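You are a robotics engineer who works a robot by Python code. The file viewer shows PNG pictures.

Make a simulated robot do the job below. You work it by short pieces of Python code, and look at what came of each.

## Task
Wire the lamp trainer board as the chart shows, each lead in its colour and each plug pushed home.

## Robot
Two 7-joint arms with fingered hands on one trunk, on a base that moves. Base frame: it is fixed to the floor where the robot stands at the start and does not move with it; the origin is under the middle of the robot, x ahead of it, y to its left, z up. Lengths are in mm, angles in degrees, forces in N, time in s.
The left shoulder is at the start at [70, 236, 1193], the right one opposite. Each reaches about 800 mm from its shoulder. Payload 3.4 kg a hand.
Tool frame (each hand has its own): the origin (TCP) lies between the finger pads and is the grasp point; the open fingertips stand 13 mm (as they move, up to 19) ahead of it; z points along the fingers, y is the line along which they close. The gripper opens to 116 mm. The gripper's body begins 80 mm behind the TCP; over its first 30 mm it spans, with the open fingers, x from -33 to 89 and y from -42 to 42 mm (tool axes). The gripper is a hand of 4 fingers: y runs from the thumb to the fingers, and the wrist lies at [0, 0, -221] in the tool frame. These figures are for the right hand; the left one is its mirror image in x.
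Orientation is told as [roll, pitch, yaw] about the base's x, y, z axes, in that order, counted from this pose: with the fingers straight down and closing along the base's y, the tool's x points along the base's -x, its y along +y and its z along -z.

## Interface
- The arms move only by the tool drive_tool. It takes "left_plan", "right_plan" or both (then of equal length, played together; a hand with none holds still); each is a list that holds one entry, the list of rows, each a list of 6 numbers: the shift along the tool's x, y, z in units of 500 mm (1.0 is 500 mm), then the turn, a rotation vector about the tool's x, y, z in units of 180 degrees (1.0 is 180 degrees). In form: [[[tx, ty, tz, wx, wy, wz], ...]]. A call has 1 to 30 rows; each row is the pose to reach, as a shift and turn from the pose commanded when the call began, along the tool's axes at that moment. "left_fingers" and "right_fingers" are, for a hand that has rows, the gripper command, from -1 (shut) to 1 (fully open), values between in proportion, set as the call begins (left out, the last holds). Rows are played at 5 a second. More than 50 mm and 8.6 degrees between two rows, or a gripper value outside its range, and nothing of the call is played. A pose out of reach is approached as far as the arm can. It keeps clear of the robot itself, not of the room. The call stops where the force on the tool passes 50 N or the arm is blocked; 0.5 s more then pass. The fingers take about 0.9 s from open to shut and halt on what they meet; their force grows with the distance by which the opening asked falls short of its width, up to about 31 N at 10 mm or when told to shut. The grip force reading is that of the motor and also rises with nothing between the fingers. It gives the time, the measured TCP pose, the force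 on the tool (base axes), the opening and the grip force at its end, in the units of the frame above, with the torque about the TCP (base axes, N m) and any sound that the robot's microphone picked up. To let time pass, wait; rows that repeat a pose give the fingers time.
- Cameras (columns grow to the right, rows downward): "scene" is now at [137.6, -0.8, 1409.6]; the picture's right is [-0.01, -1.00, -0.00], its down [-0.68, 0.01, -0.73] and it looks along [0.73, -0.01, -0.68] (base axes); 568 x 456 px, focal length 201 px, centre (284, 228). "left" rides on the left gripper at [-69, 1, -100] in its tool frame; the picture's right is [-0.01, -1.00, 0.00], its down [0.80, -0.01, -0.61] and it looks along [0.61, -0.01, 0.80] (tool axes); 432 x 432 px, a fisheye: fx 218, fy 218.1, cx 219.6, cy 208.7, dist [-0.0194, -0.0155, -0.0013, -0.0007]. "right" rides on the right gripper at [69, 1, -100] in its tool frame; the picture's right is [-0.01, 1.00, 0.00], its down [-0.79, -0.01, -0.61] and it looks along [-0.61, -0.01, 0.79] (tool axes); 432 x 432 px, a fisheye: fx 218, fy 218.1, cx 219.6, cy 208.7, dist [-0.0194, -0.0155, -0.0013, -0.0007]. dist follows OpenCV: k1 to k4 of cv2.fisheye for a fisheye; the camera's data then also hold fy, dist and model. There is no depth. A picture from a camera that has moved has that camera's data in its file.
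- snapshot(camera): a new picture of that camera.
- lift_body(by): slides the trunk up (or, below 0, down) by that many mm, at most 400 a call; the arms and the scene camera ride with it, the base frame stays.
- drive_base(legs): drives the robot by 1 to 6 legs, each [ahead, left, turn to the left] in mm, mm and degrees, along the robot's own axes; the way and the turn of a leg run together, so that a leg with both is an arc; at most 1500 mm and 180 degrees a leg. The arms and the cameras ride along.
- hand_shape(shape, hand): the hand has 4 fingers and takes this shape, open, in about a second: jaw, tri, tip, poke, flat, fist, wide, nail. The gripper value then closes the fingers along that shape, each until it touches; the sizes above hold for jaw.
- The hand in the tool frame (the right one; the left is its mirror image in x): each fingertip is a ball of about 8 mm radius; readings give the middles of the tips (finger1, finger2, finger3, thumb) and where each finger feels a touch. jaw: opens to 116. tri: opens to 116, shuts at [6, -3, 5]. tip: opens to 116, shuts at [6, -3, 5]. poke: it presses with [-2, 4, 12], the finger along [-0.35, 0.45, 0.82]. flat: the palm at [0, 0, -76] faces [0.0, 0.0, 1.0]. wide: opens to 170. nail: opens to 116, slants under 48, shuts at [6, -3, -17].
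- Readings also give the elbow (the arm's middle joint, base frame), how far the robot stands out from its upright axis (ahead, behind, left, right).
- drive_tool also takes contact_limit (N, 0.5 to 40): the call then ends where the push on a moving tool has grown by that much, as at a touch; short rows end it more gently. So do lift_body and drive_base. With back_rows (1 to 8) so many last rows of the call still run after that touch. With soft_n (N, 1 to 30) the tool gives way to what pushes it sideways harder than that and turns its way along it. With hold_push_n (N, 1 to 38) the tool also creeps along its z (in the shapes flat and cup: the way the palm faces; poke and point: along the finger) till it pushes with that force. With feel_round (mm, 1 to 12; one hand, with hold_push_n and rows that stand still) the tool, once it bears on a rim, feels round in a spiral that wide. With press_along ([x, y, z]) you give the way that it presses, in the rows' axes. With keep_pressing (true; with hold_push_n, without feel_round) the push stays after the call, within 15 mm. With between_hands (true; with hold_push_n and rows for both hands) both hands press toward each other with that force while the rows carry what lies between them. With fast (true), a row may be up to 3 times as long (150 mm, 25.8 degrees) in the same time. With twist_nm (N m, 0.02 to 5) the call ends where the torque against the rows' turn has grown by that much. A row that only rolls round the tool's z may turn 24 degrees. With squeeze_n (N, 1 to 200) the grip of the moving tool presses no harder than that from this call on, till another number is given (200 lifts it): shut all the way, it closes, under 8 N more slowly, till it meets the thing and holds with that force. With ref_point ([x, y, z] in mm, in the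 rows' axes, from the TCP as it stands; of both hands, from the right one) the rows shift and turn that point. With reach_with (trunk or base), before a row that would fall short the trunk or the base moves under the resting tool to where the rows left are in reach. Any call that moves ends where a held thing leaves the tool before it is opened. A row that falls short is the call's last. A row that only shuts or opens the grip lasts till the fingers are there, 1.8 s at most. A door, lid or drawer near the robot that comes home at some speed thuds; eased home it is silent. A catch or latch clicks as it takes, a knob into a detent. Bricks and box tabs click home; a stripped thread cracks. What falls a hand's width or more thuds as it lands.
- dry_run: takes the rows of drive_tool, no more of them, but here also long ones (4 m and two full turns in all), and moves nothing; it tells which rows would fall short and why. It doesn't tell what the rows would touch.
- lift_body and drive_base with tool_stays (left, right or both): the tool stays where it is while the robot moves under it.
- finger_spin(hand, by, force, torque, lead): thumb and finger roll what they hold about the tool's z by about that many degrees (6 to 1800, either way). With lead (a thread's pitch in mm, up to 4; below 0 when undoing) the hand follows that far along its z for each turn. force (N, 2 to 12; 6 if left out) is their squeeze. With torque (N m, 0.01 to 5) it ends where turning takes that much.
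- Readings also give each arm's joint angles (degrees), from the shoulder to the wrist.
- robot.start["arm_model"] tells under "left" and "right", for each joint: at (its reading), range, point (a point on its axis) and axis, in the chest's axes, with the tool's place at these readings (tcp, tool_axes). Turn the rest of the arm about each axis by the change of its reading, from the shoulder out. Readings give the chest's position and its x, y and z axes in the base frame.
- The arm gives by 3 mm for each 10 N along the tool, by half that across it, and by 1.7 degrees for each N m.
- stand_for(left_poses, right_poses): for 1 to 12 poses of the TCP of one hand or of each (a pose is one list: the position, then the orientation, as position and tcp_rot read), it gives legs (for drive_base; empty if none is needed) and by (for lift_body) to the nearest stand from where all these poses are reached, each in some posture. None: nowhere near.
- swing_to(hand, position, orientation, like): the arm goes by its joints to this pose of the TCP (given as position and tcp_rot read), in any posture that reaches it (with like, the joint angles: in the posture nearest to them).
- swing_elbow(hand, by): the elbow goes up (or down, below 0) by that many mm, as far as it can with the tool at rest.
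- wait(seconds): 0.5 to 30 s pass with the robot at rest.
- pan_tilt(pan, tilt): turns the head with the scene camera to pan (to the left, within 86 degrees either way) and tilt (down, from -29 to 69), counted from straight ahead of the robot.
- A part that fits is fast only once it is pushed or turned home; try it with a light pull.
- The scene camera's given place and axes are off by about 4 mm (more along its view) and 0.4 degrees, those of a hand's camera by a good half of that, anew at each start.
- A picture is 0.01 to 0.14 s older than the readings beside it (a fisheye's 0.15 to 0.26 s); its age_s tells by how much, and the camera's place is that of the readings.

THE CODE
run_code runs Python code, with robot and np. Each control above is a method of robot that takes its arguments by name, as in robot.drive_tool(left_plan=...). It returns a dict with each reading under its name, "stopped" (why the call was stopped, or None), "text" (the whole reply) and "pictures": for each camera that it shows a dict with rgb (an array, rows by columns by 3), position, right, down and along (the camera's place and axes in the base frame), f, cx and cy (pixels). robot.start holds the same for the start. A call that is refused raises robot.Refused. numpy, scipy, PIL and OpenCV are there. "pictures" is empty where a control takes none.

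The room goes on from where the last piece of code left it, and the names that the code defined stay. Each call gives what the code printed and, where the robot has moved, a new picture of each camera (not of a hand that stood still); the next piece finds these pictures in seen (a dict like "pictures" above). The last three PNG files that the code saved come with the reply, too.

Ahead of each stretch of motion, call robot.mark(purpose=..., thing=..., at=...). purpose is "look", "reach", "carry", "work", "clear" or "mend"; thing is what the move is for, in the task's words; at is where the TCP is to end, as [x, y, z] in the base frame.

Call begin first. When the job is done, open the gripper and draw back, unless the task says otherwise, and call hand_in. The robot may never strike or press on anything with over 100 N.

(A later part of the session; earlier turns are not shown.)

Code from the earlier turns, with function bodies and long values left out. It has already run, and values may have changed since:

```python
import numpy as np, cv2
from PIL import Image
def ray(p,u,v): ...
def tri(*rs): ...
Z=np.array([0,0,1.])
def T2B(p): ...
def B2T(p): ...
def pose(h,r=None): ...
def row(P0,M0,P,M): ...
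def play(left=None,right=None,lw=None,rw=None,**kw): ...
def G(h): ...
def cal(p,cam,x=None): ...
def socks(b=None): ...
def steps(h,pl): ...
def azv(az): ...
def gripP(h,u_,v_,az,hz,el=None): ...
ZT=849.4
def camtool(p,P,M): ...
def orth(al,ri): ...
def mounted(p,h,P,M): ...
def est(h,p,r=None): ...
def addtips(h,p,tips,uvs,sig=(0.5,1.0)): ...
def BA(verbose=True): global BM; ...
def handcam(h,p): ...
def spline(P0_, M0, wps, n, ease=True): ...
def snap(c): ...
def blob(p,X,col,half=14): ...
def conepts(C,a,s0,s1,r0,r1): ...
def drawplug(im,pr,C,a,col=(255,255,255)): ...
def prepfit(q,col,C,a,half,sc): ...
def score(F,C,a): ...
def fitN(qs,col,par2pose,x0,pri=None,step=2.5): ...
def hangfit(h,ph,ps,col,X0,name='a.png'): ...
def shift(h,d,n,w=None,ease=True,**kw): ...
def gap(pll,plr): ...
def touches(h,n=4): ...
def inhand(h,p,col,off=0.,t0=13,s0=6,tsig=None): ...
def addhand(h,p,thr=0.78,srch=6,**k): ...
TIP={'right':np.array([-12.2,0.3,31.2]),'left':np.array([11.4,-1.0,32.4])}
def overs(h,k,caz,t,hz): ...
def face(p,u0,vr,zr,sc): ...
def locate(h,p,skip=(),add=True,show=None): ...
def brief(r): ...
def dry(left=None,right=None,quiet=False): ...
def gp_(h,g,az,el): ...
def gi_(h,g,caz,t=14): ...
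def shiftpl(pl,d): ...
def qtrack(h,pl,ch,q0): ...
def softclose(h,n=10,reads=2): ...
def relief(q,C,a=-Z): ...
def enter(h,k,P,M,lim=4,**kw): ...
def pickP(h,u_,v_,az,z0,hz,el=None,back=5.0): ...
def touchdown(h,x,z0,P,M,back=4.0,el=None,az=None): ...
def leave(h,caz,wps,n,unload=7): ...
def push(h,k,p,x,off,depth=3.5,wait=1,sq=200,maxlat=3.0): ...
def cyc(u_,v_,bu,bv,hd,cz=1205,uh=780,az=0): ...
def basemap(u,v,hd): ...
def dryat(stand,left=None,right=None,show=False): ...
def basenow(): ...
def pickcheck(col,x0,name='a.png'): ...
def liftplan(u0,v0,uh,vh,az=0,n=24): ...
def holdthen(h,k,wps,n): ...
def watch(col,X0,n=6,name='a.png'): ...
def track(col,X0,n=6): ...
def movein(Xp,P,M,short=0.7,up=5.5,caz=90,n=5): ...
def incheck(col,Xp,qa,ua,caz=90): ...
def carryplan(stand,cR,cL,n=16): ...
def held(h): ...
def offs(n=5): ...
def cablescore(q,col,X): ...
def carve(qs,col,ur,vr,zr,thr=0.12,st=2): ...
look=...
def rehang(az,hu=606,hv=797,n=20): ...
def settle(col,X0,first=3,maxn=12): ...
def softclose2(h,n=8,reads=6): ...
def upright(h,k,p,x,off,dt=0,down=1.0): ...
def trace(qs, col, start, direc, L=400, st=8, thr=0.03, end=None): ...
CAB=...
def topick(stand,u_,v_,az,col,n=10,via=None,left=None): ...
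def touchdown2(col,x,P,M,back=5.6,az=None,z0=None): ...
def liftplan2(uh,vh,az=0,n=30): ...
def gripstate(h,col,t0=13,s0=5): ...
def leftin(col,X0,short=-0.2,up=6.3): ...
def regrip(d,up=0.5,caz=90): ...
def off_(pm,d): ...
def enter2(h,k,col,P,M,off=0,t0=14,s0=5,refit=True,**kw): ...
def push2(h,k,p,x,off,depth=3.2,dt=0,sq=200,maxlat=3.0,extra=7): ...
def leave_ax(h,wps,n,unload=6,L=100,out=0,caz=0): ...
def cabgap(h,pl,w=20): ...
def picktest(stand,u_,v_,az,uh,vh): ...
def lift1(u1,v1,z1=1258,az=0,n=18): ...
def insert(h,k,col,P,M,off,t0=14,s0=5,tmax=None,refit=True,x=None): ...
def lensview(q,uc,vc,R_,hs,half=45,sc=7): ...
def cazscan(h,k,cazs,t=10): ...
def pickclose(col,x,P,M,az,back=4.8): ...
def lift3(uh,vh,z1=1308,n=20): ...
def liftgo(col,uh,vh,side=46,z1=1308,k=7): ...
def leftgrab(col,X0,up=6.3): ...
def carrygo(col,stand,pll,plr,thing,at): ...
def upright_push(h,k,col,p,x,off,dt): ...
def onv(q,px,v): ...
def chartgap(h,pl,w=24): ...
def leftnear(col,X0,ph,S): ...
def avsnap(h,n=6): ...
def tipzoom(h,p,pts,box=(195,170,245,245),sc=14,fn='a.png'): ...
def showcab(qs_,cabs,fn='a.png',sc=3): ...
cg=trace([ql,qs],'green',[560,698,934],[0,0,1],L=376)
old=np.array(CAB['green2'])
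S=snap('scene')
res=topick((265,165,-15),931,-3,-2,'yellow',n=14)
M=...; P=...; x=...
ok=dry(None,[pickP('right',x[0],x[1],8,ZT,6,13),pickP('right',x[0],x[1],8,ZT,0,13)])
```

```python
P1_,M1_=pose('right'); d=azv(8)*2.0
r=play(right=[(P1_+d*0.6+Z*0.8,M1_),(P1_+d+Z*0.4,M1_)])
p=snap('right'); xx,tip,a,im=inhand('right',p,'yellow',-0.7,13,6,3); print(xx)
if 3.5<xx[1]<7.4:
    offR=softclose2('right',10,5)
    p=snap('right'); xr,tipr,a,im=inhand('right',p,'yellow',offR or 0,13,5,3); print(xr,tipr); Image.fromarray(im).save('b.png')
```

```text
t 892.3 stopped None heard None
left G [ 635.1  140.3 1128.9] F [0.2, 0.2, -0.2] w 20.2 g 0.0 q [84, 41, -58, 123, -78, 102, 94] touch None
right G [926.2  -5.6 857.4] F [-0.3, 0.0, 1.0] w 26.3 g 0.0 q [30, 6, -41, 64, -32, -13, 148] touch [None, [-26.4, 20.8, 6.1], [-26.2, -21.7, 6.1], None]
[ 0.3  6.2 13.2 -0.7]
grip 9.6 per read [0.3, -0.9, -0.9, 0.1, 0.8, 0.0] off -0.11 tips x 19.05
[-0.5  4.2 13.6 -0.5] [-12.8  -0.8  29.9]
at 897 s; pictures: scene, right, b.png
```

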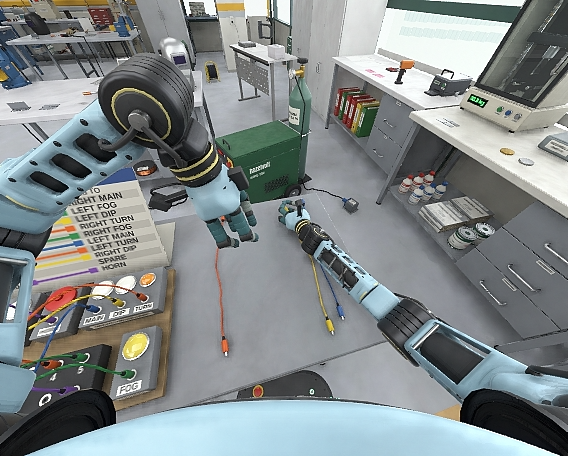

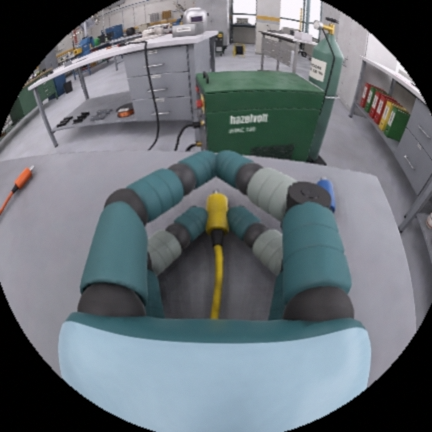

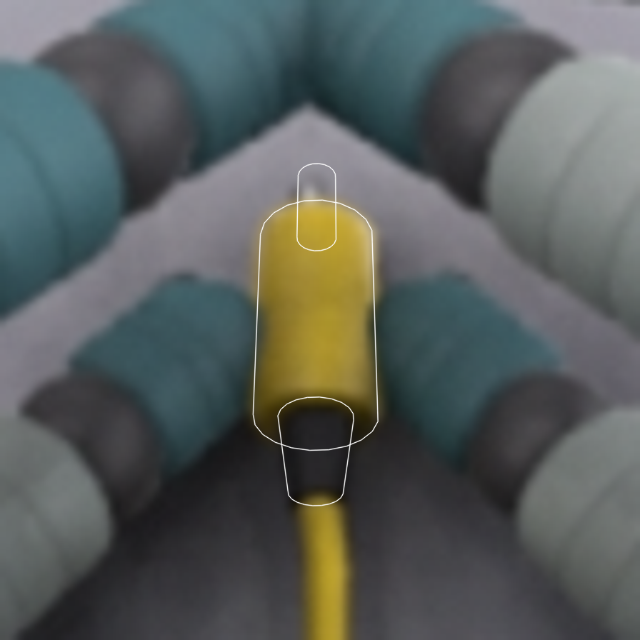

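```python
X0=liftgo('yellow',770,40)
```

```text
(np.float64(33.26636984587535), np.float64(1.0135568714895722)) (np.float64(22.611813514302845), np.float64(1.3552888781994779)) [210, 201, 187, 167, 143, 121, 102, 87, 86, 93, 99, 108, 113, 110, 104, 104, 108, 117, 128, 141]
t 901.2 stopped None heard None
left G [710.2  81.6 907.7] F [-1.0, -0.8, -0.1] w 30.2 g 0.0 q [64, 34, -76, 105, -110, 81, 82] touch None
right G [ 768.4   39.8 1306.8] F [0.1, -1.0, -0.3] w 3.2 g 9.8 q [57, 6, -41, 127, -6, -89, 126] touch [None, [-17.9, 5.6, 4.0], [-19.5, -7.5, 4.1], None]
None None None None None None right 925.2 [-0.7  4.4 18.8 -1.1] [None, [-17.9, 6.4, 4.8], [-19.2, -6.7, 3.4], None]
right 946.9 [-0.7  4.4 18.8 -1. ] [None, [-17.6, 5.7, 4.0], [-18.6, -7.4, 3.8], None]
at 947 s; pictures: scene, right, left, t.png
```

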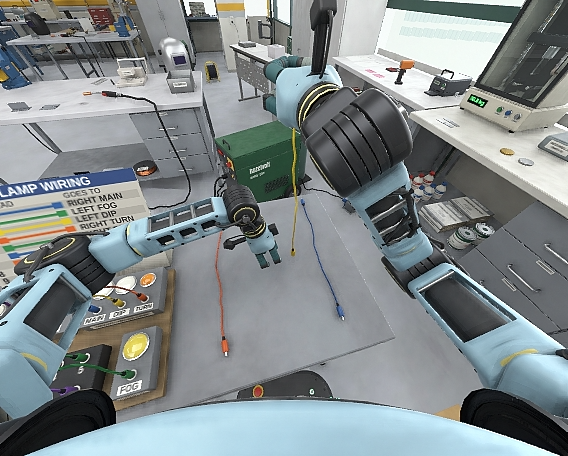

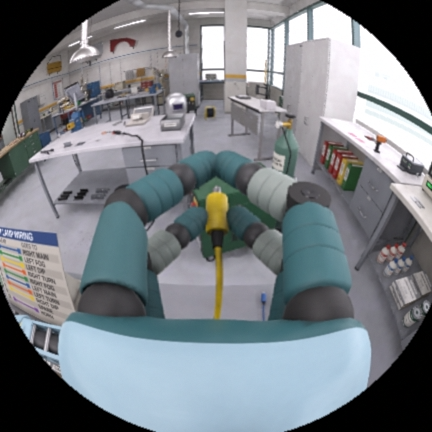

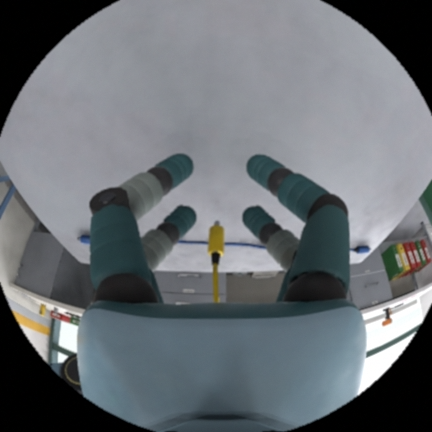

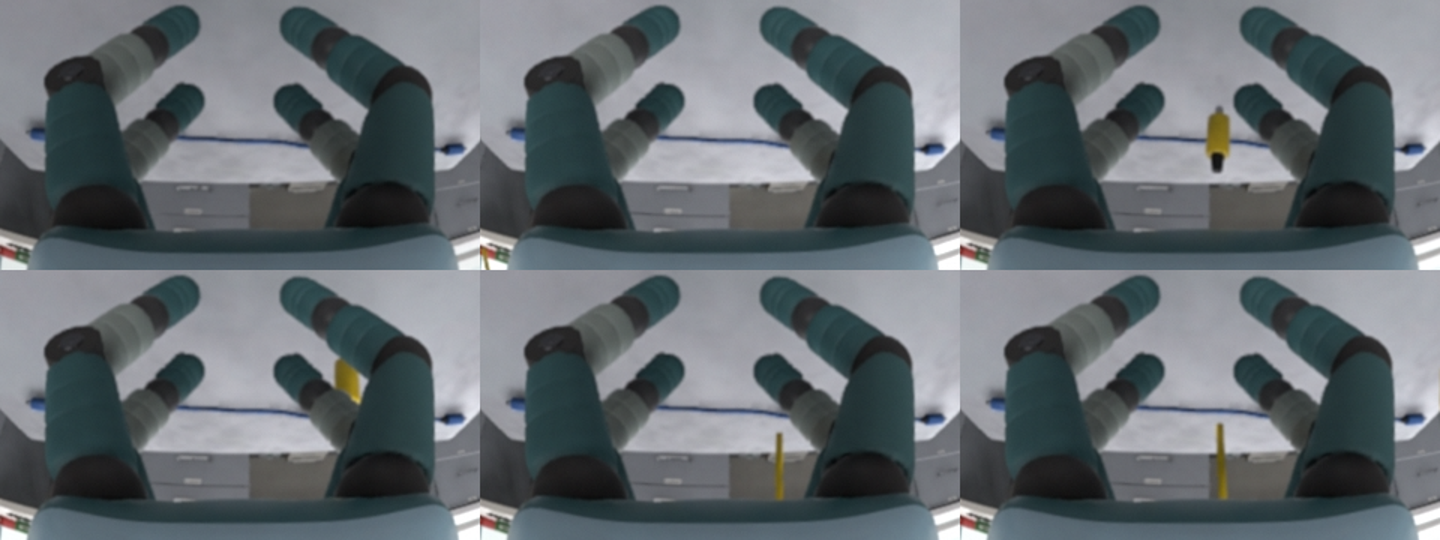

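```python
watch('yellow',X0,6,'t.png')
```

```text
None None None None None None
at 947 s; pictures: t.png
```

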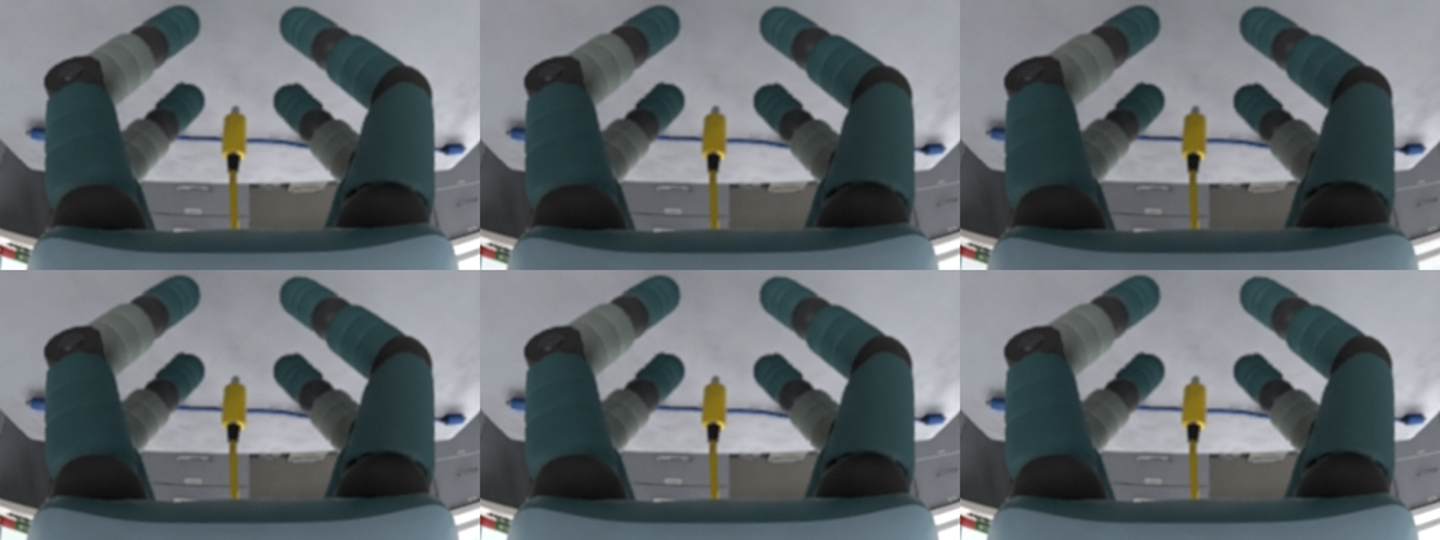

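```python
offL=leftgrab('yellow',X0)
```

```text
[216.5, 239.7] [216.5, 240.0] [216.5, 240.0] 
blob [708.4  32.8 896. ] [0.4, 0.4] fit [708.5  32.  897.6] grip now [710.8  81.  908.4]
t 949.7 stopped None heard None
left G [709.   34.2 901.4] F [0.0, 0.6, 0.1] w 30.2 g 0.0 q [64, 24, -77, 97, -112, 80, 84] touch None
right G [ 769.8   37.6 1306.8] F [0.5, -0.9, -0.9] w 3.2 g 9.8 q [57, 5, -41, 127, -6, -89, 126] touch [None, [-17.4, 5.6, 3.8], [-19.6, -7.1, 3.3], None]
sleeve px [219.5 233.4] plug-grip [-0.2 -0.4 -5.3]
grip 7.7 per read [-0.9, 0.6, -0.8, -0.9, -1.3, -1.0, -0.7, -1.6] off -0.84 tips x 19.7
[ 0.   3.6 11.9 -1. ] [14.4 -0.4 29.7]
at 956 s; pictures: scene, left, b.png, a.png
```

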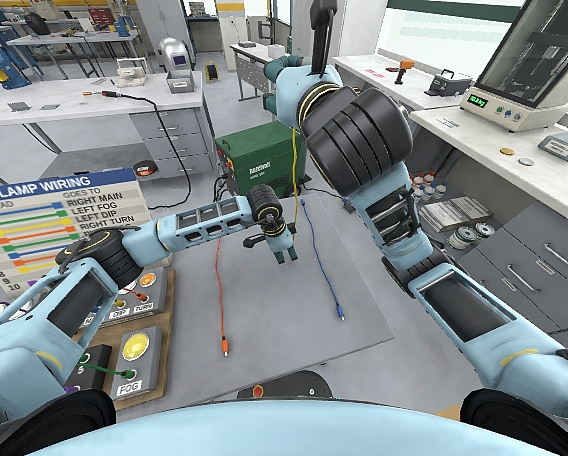

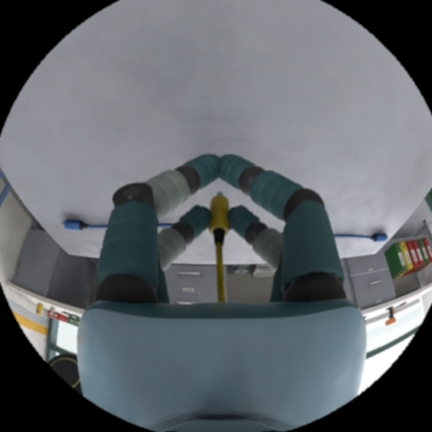

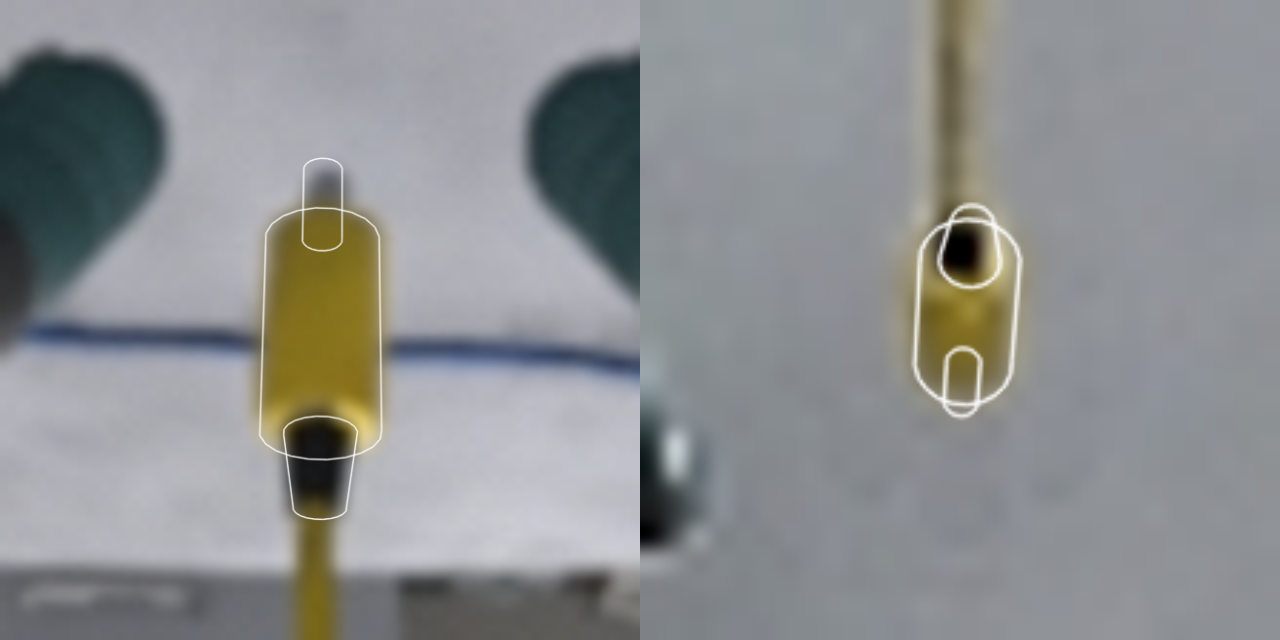

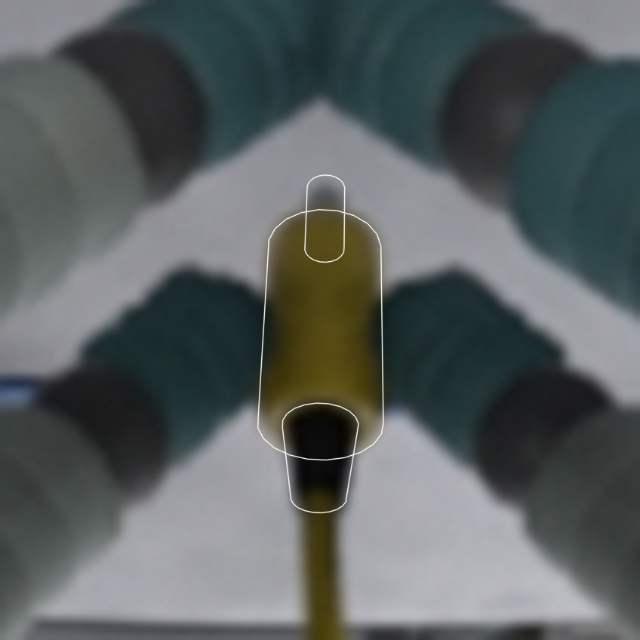

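```python
o=offs(6); gripstate('left','yellow')
```

```text
left mean [19.54, 7.11, 4.96] off -1.1
right mean [18.25, 6.57, 3.98] off 1.6
left 959.2 [ 0.   2.9 11.2 -1. ] [None, [20.3, 7.1, 5.4], [19.2, -7.6, 4.6], None]
at 959 s; pictures: scene
```

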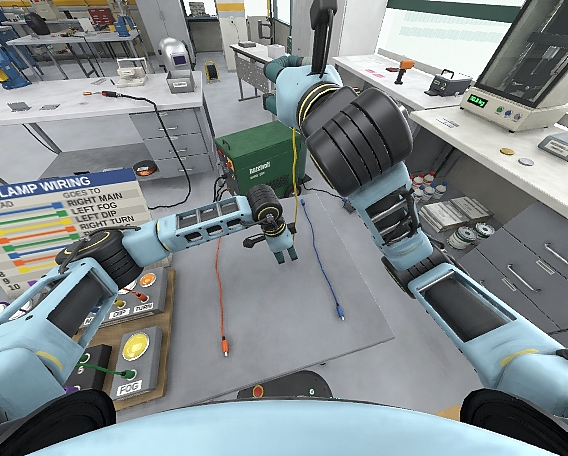

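```python
robot.mark(purpose="mend",thing="the yellow lead's other plug",at=list(map(float,pose('left')[0]+Z*1.5)))
offL=regrip(-0.5,1.6)
p=snap('left'); xl,tipl,a,im=inhand('left',p,'yellow',offL or 0,14,5,3); print(xl,tipl); TIP['left']=tipl; Image.fromarray(im).save('a.png'); gripstate('right','yellow')
```

```text
t 960.6 stopped None heard None
left G [709.6  33.7 904.9] F [0.4, 0.9, -0.1] w 19.1 g 0.0 q [65, 24, -77, 96, -112, 81, 84] touch None
right G [ 769.8   37.7 1306.7] F [0.4, -0.1, -0.9] w 3.2 g 10.0 q [57, 5, -41, 127, -6, -89, 126] touch [None, [-17.9, 6.4, 3.5], [-18.9, -7.1, 4.6], None]
sleeve px [218.2 230.7]
grip 7.8 per read [0.9, 0.8, 0.1, 0.1, 1.0, 0.6, 1.4, 1.4] off 0.8 tips x 18.95
[ 0.2  5.6 10.6 -1.6] [13.1 -0.6 31.5]
right 967.2 [-0.7  4.4 19.1 -1. ] [None, [-17.5, 6.3, 3.9], [-19.4, -6.8, 4.3], None]
at 967 s; pictures: scene, a.png
```

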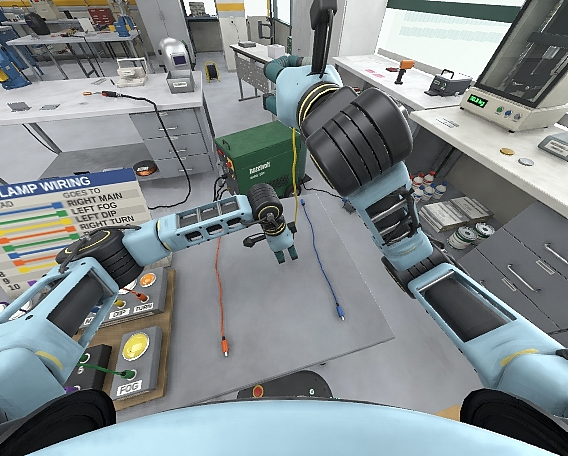

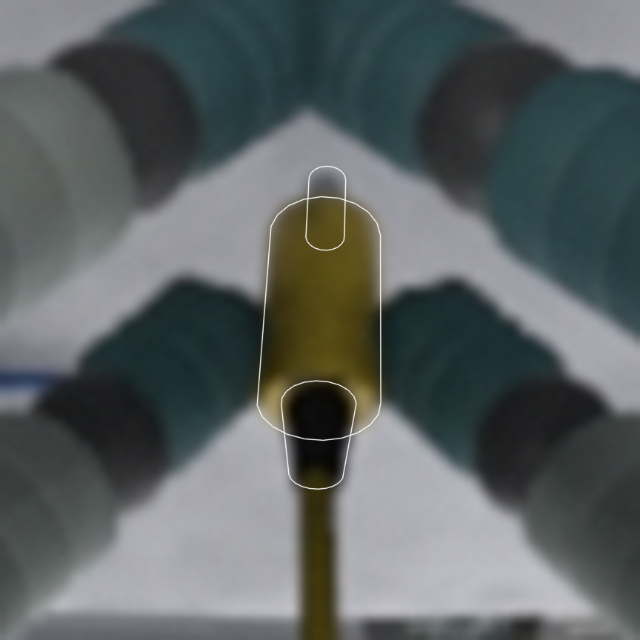

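```python
TIP['right']=np.array([-10.5,0.0,29.]); stand=(175,730,0)
f,finv=basemap(*stand)
cR=gi_('right',[560,648,1135],12,12); cL=gi_('left',[660,792,1135],58,12)
pll,plr=carryplan(stand,cR,cL,18)
print(steps('left',pll),steps('right',plr)); print(gap(pll,plr))
seqR=[f(*overs('right','3',12,12,hz)) for hz in(100,18,-10)]; seqL=[f(*overs('left','LD',56,11,hz)) for hz in(100,18,-10)]
print(gap(seqL,seqR)); print(dry(pll+seqL,plr+seqR))
print({k:min(v) for k,v in cabgap('left',pll,10).items()})
for a,b in list(zip(pll,plr))[::2]: print(B2T(a[0]+a[1]@G('left')),B2T(b[0]+b[1]@G('right')))
```

```text
(np.float64(19.099314189712437), np.float64(2.981133041065895)) (np.float64(19.584762584530075), np.float64(6.507199744487496))
([116, 101, 86, 70, 55, 44, 39, 41, 43, 51, 60, 65, 73, 79, 88, 91, 88, 87], [388, 368, 345, 320, 294, 266, 239, 212, 188, 167, 152, 142, 139, 142, 148, 157, 166, 175])
([92, 92, 92], [185, 185, 185])
True
{'green2': 531, 'blue1': 366, 'green5': 333, 'orange4': 265, 'yellow8': 315, 'purple10': 406}
[712.3  38.3 907.7] [ 773.8   35.8 1291.1]
[718.6  49.4 916.3] [ 778.3   31.1 1255.6]
[725.7  61.7 930.3] [ 775.5   26.  1217.5]
[732.8  74.3 950.5] [ 763.7   20.7 1181.2]
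[739.5  86.  976.9] [ 743.1   15.5 1151.2]
[ 745.2   95.9 1008.9] [ 716.    10.7 1130.8]
[ 749.6  103.5 1044.8] [ 686.     6.3 1121.3]
[ 752.5  108.7 1082.4] [ 657.     2.5 1121.8]
[ 754.1  111.5 1118.6] [ 632.    -0.7 1129.6]
at 967 s; pictures: scene
```

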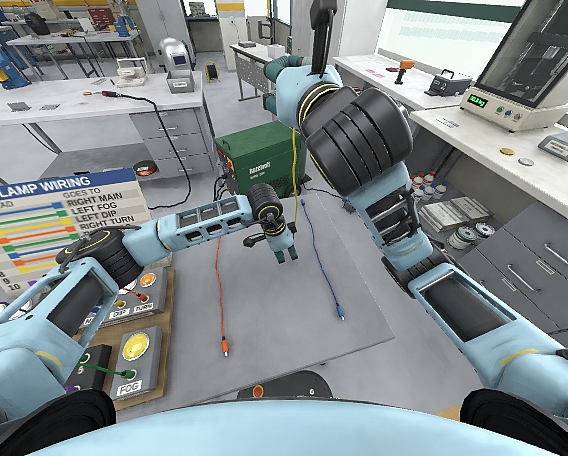

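```python
res=carrygo('yellow',stand,pll,plr,"yellow lead to fuse 3 and LEFT DIP",list(map(float,cR[0])))
if res: o,L_,R_=res
```

```text
t 971.9 stopped None heard None
left G [ 756.4  110.8 1132.3] F [0.8, -0.7, -0.3] w 2.1 g 8.0 q [99, 26, -76, 78, -74, 104, 24] touch [None, [19.2, 7.6, 4.3], [18.9, -7.5, 3.8], None]
right G [ 621.8   -0.7 1134.9] F [0.3, -0.8, -0.1] w 3.3 g 10.0 q [97, 24, -73, 93, 109, -116, 153] touch [None, [-18.1, 6.3, 4.0], [-19.2, -8.0, 4.5], None]
t 975.4 stopped None heard None
left G [ 661.4  803.2 1133.3] F [-0.6, 0.1, -0.5] w 2.1 g 8.4 q [99, 26, -76, 78, -74, 104, 24] touch [None, [18.5, 6.4, 4.0], [18.5, -6.4, 3.7], None]
right G [ 560.9  662.4 1134.2] F [-1.4, -0.2, 0.3] w 3.3 g 10.3 q [97, 24, -73, 93, 109, -116, 154] touch [None, [-17.7, 5.9, 4.2], [-19.2, -8.1, 3.6], None]
[173.1 738.9  -0.1]
left mean [19.05, 6.86, 3.91] off -0.1
right mean [18.5, 6.69, 4.1] off 1.0
left x [ 0.1  6.2 17.6 -2. ] tip [10.4 -0.9 31.4]
rings ['6', '3', 'LM', 'LD', 'LT'] corr [ 0.4  0.4 -0.1] [0.01, -0.03, 0.03] rms px 0.05
right x [-0.5  3.  19.5 -0.3] tip [-9.5 -0.7 27.6]
rings ['6', '3', '9', 'LM', 'LD', 'LT'] corr [ 0.2 -0.5  1. ] [-0.03, -0.01, 0.0] rms px 0.08
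at 978 s; pictures: scene, right, left, t.png, b.png
```

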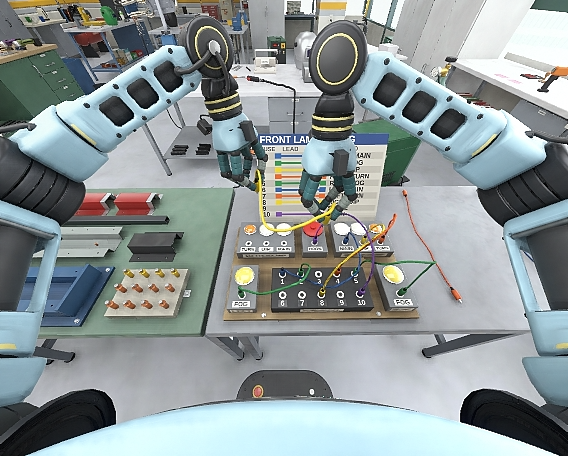

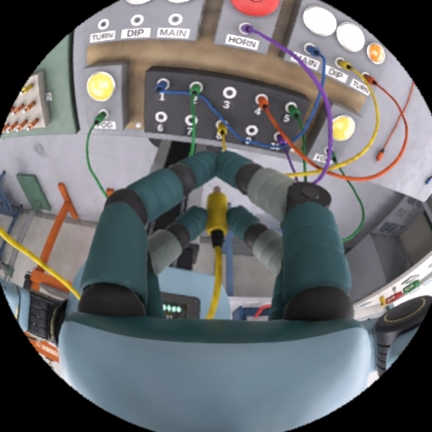

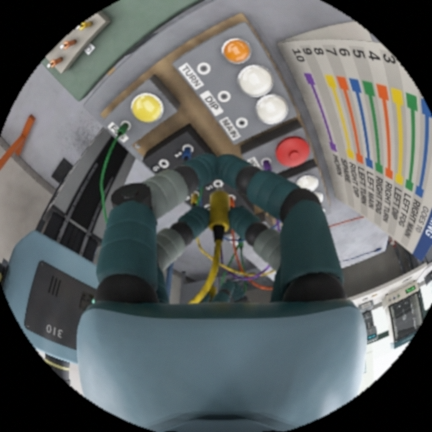

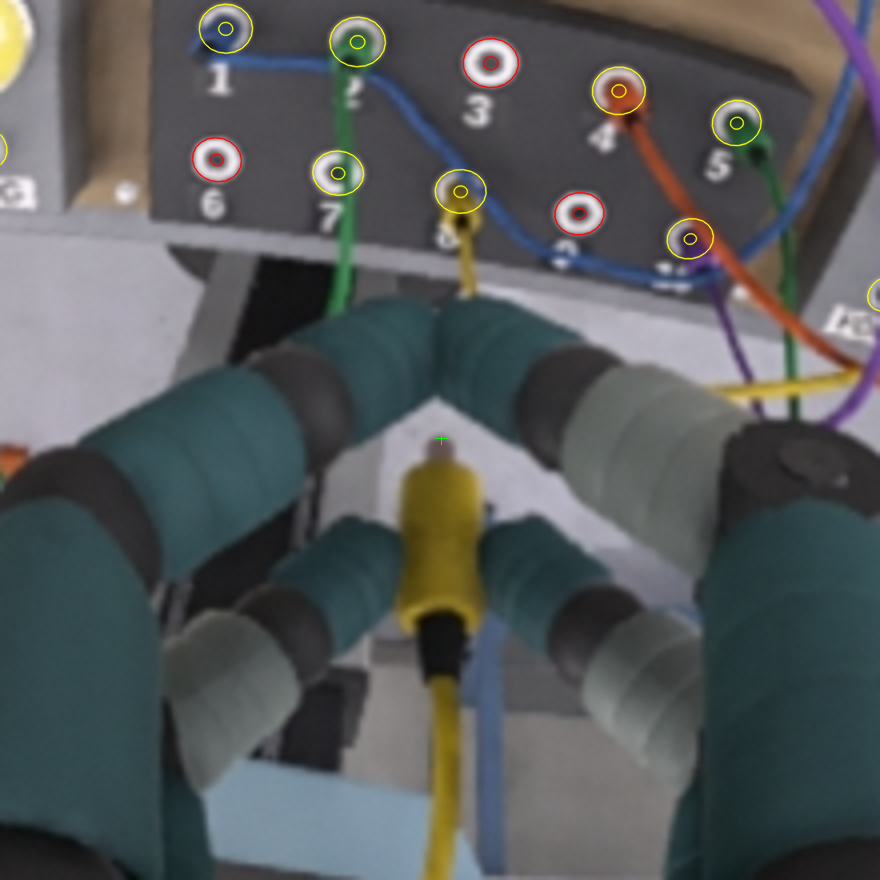

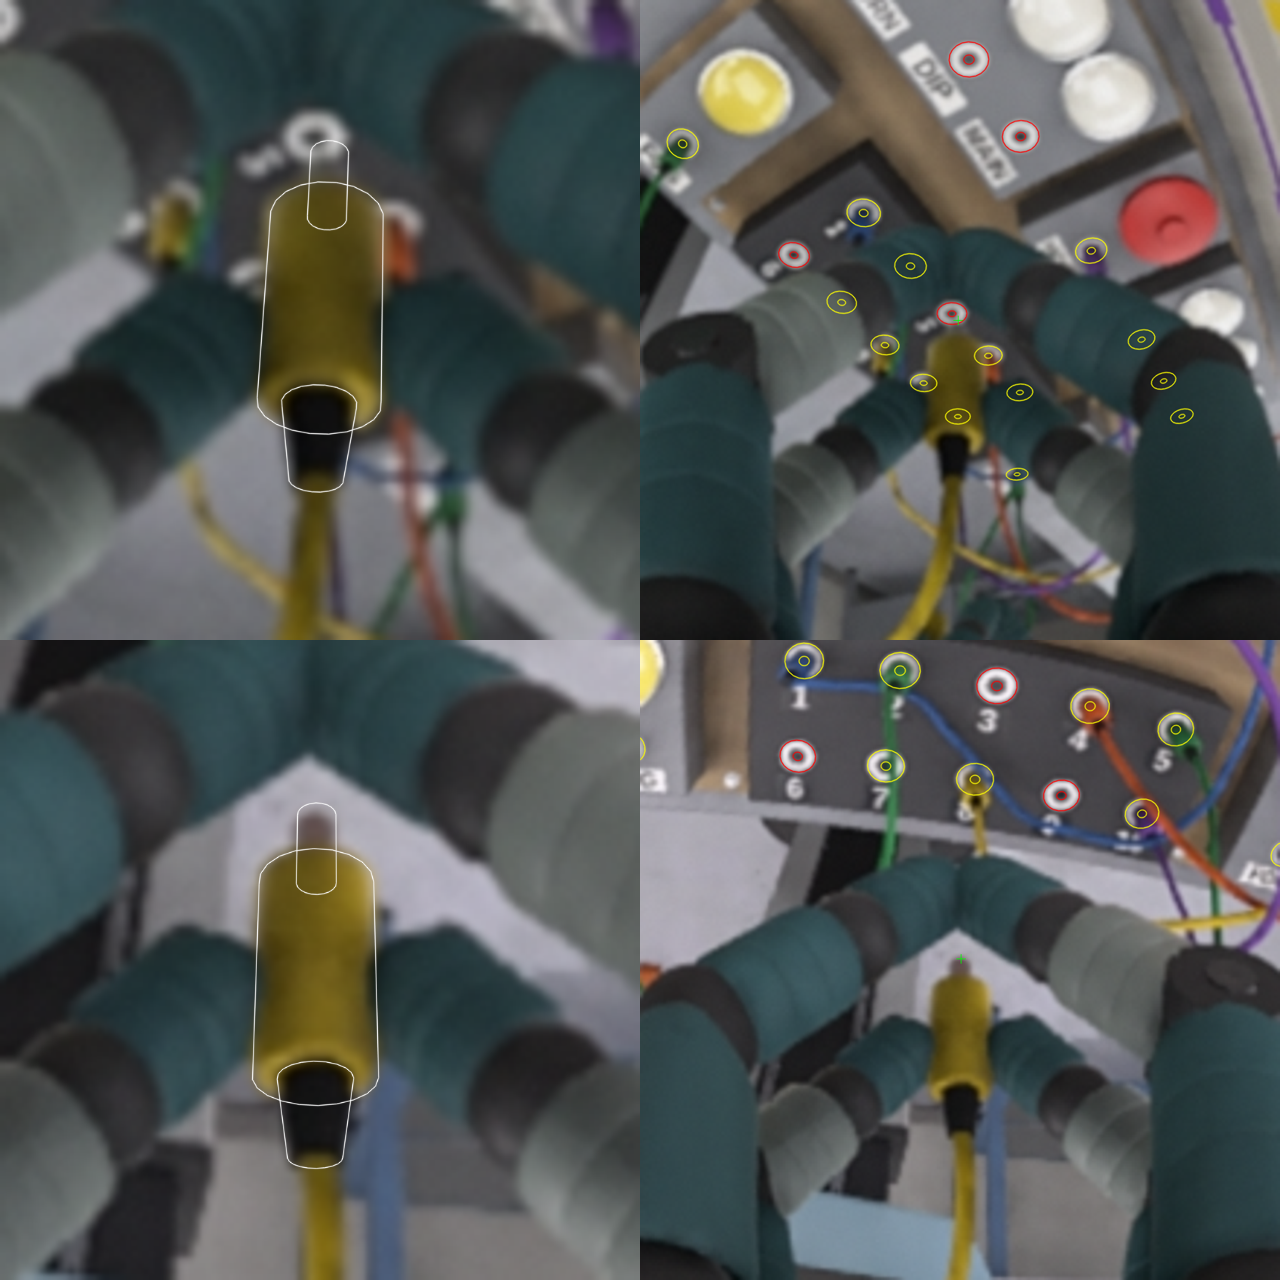

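```python
S=snap('scene'); qs=cal(S,'scene')
Image.fromarray(S['rgb'][110:330,190:440]).resize((1125,990),Image.LANCZOS).save('b.png')
qr,PR,MR=handcam('right',R_[0]); ql,PL,ML=handcam('left',L_[0])
print(B2T(PR+MR@G('right')),B2T(PL+ML@G('left')))
```

```text
[ 559.8  663.2 1134.2] [ 660.6  803.8 1133.8]
at 978 s; pictures: b.png
```

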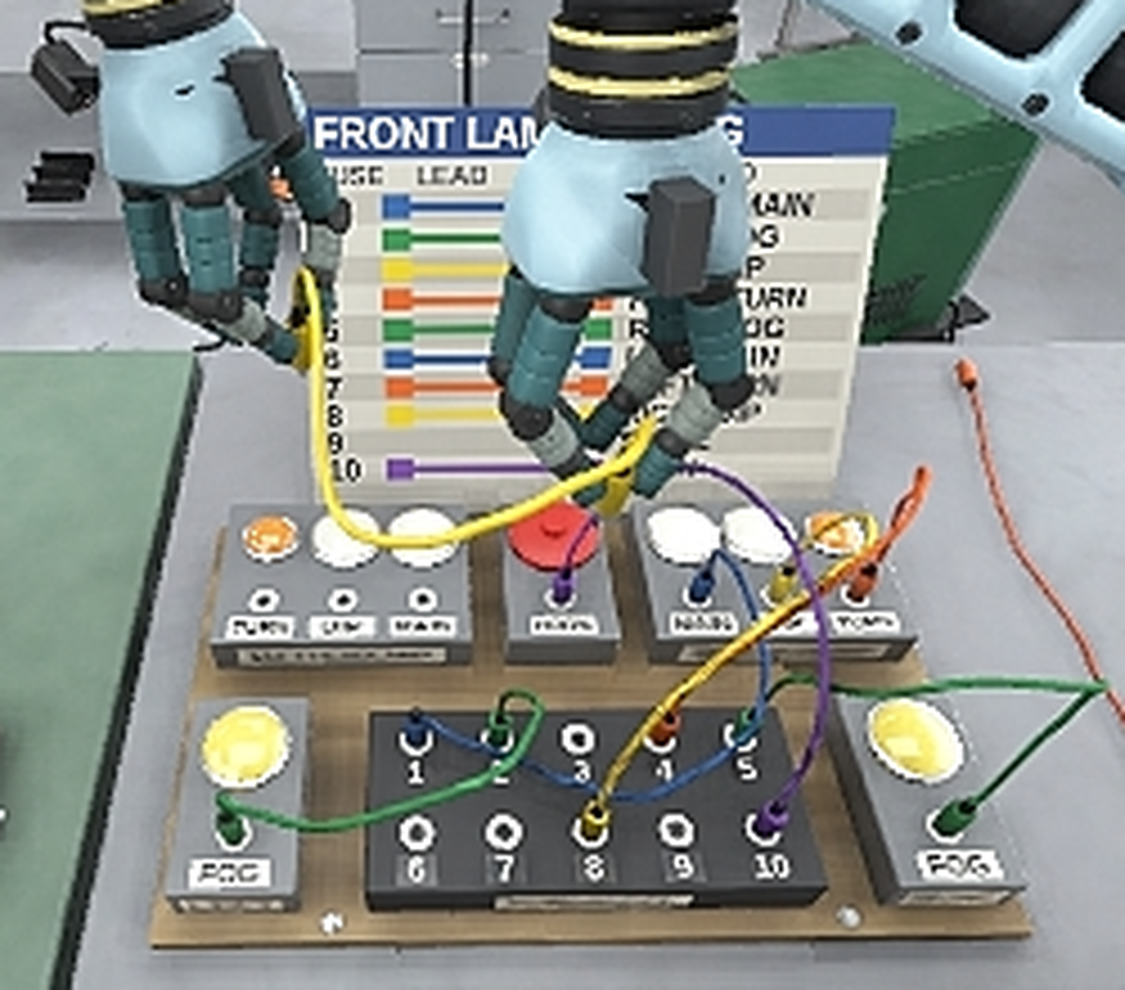

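```python
sp=np.array([(652,420),(630,450),(580,478),(520,505),(460,530),(400,543),(355,530),(330,490),(320,430),(318,360),(315,300),(305,272)])/4.5+[190,110]
sp=np.vstack([np.linspace(a,b,8,endpoint=False) for a,b in zip(sp[:-1],sp[1:])])
for uv in[(3,230),(20,243),(40,259),(60,277),(78,296),(213,315),(218,280)]:
    ra=ray(qr,*uv); best=min((tri(ra,ray(qs,*s_))[1][0],i) for i,s_ in enumerate(sp)); X,e=tri(ra,ray(qs,*sp[best[1]])); print('R',uv,B2T(X),e,best[1])
for uv in[(196,300),(208,285),(217,260)]:
    ra=ray(ql,*uv); best=min((tri(ra,ray(qs,*s_))[1][0],i) for i,s_ in enumerate(sp)); X,e=tri(ra,ray(qs,*sp[best[1]])); print('L',uv,B2T(X),e,best[1])
```

```text
R (3, 230) [ 585.9  785.  1182.9] [0.1, 0.1] 73
R (20, 243) [ 568.8  783.4 1180. ] [0.4, 0.4] 69
R (40, 259) [ 544.3  781.3 1177. ] [0.0, 0.0] 63
R (60, 277) [ 517.7  776.4 1177.5] [0.0, 0.0] 56
R (78, 296) [ 496.3  767.1 1183.7] [0.3, 0.3] 49
R (213, 315) [ 539.6  662.  1189.8] [0.2, 0.2] 0
R (218, 280) [ 550.7  661.1 1171.3] [0.1, 0.1] 4
L (196, 300) [ 552.   686.1 1142.3] [0.1, 0.1] 18
L (208, 285) [ 646.7  794.6 1174.2] [0.1, 0.1] 86
L (217, 260) [ 586.4  691.  1095.1] [0.0, 0.0] 22
at 978 s; pictures: none, as the robot has not moved
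```

```python
cazscan('right','3',(5,8,12),t=16); cazscan('left','LD',(-60,-80,-95),t=12)
plr=spline(*pose('right'),[off_(overs('right','3',10,15,120),T2B([6,0,0])),off_(overs('right','3',10,16,60),T2B([4,-2,0])),overs('right','3',10,16,18)],14)
pll=spline(*pose('left'),[gi_('left',[660,806,1095],20,12),gi_('left',[658,806,1050],-15,12)],14)
print(steps('left',pll),steps('right',plr),gap(pll,plr))
print({k:v for k,v in cabgap('right',plr,14).items() if min(v)<20})
print(dry(pll,plr))
seqL=[gi_('left',[662,802,1020],-50,12),overs('left','LD',-80,12,40),overs('left','LD',-80,8,-10)]
P0_,M0=pose('left'); print(robot.dry_run(left_plan=[[row(P0_,M0,*pm) for pm in pll[3::4]+seqL]])['text'])
```

```text
== right 3
5 {'green2': (3, 3), 'blue1': (10, 10), 'orange4': (9, 9), 'purple10': (-3, -3)}
8 {'green2': (2, 2), 'blue1': (9, 9), 'orange4': (11, 11), 'purple10': (2, 2)}
12 {'green2': (0, 0), 'blue1': (9, 9), 'orange4': (13, 13), 'purple10': (9, 9)}
== left LD
-60 {}
-80 {}
-95 {}
(np.float64(7.231188324842171), np.float64(5.8207408128251)) (np.float64(15.663227950469576), np.float64(0.5586115742771064)) ([83, 81, 80, 80, 80, 80, 81, 82, 78, 73, 68, 64, 60, 56], [175, 178, 181, 184, 188, 192, 195, 199, 202, 206, 209, 212, 215, 217])
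{'green2': [94, 85, 76, 68, 60, 51, 42, 34, 27, 24, 20, 16, 13, 8], 'orange4': [101, 92, 84, 76, 68, 60, 53, 47, 41, 34, 28, 24, 21, 18], 'purple10': [70, 60, 52, 42, 33, 22, 13, 11, 14, 9, 9, 14, 18, 14]}
True
every row is in reach
left fingertips at the last pose, as now bent (base frame): [[896.0, 500.0, 912.0], [908.0, 536.0, 918.0], [883.0, 540.0, 918.0], [885.0, 502.0, 913.0]]
at 978 s; pictures: scene
```

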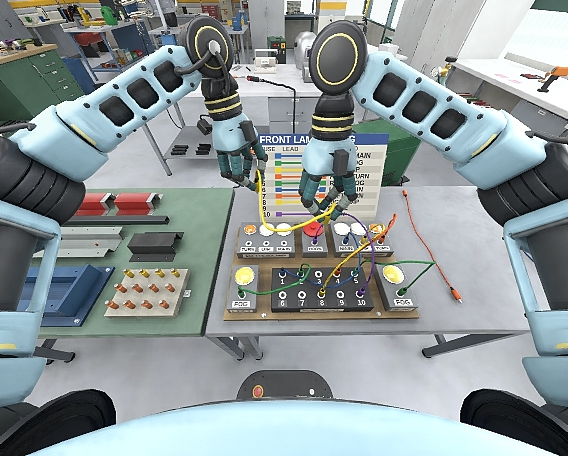

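```python
robot.mark(purpose="carry",thing="yellow plug to fuse 3",at=list(map(float,plr[-1][0])))
r=play(left=pll,right=plr)
if held('left') and held('right'):
    o=offs(3)
    pR,xr,PR,MR,im=look('right','yellow',o['right']-0.5,18,3.5); print(B2T(PR+MR@TIP['right']-socks()['3']))
    L_=look('left','yellow',o['left'],16,6); Image.fromarray(np.vstack([im,L_[4]])).save('a.png')
S=snap('scene'); Image.fromarray(S['rgb'][130:330,200:420]).resize((990,900),Image.LANCZOS).save('b.png')
```

```text
t 981.6 stopped None heard None
left G [ 658.9  805.8 1049.3] F [0.0, -0.3, -0.1] w 2.1 g 7.8 q [96, 13, -88, 66, -78, 105, -50] touch [None, [19.4, 6.9, 3.9], [19.4, -7.2, 3.9], None]
right G [557.4 647.6 941.8] F [-0.2, -0.5, -0.6] w 3.3 g 10.3 q [90, 30, -99, 98, 102, -90, 147] touch [None, [-17.7, 5.8, 4.2], [-19.7, -7.7, 4.1], None]
left mean [18.97, 7.12, 3.88] off 0.1
right mean [18.52, 6.87, 3.85] off 1.0
right x [-0.7  3.3 20.9  0.2] tip [-9.3 -0.6 27.9]
rings [] corr [0. 0. 0.] [0.0, 0.0, 0.0] rms px None
[ 0.   0.1 17. ]
left x [ 0.2  7.  21.6  0.2] tip [ 8.1  0.3 31.4]
rings ['LM', 'LD', 'LT'] corr [ 0.  -1.   0.1] [-0.04, 0.01, -0.01] rms px 0.04
at 983 s; pictures: scene, right, left, t.png, a.png, b.png
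```

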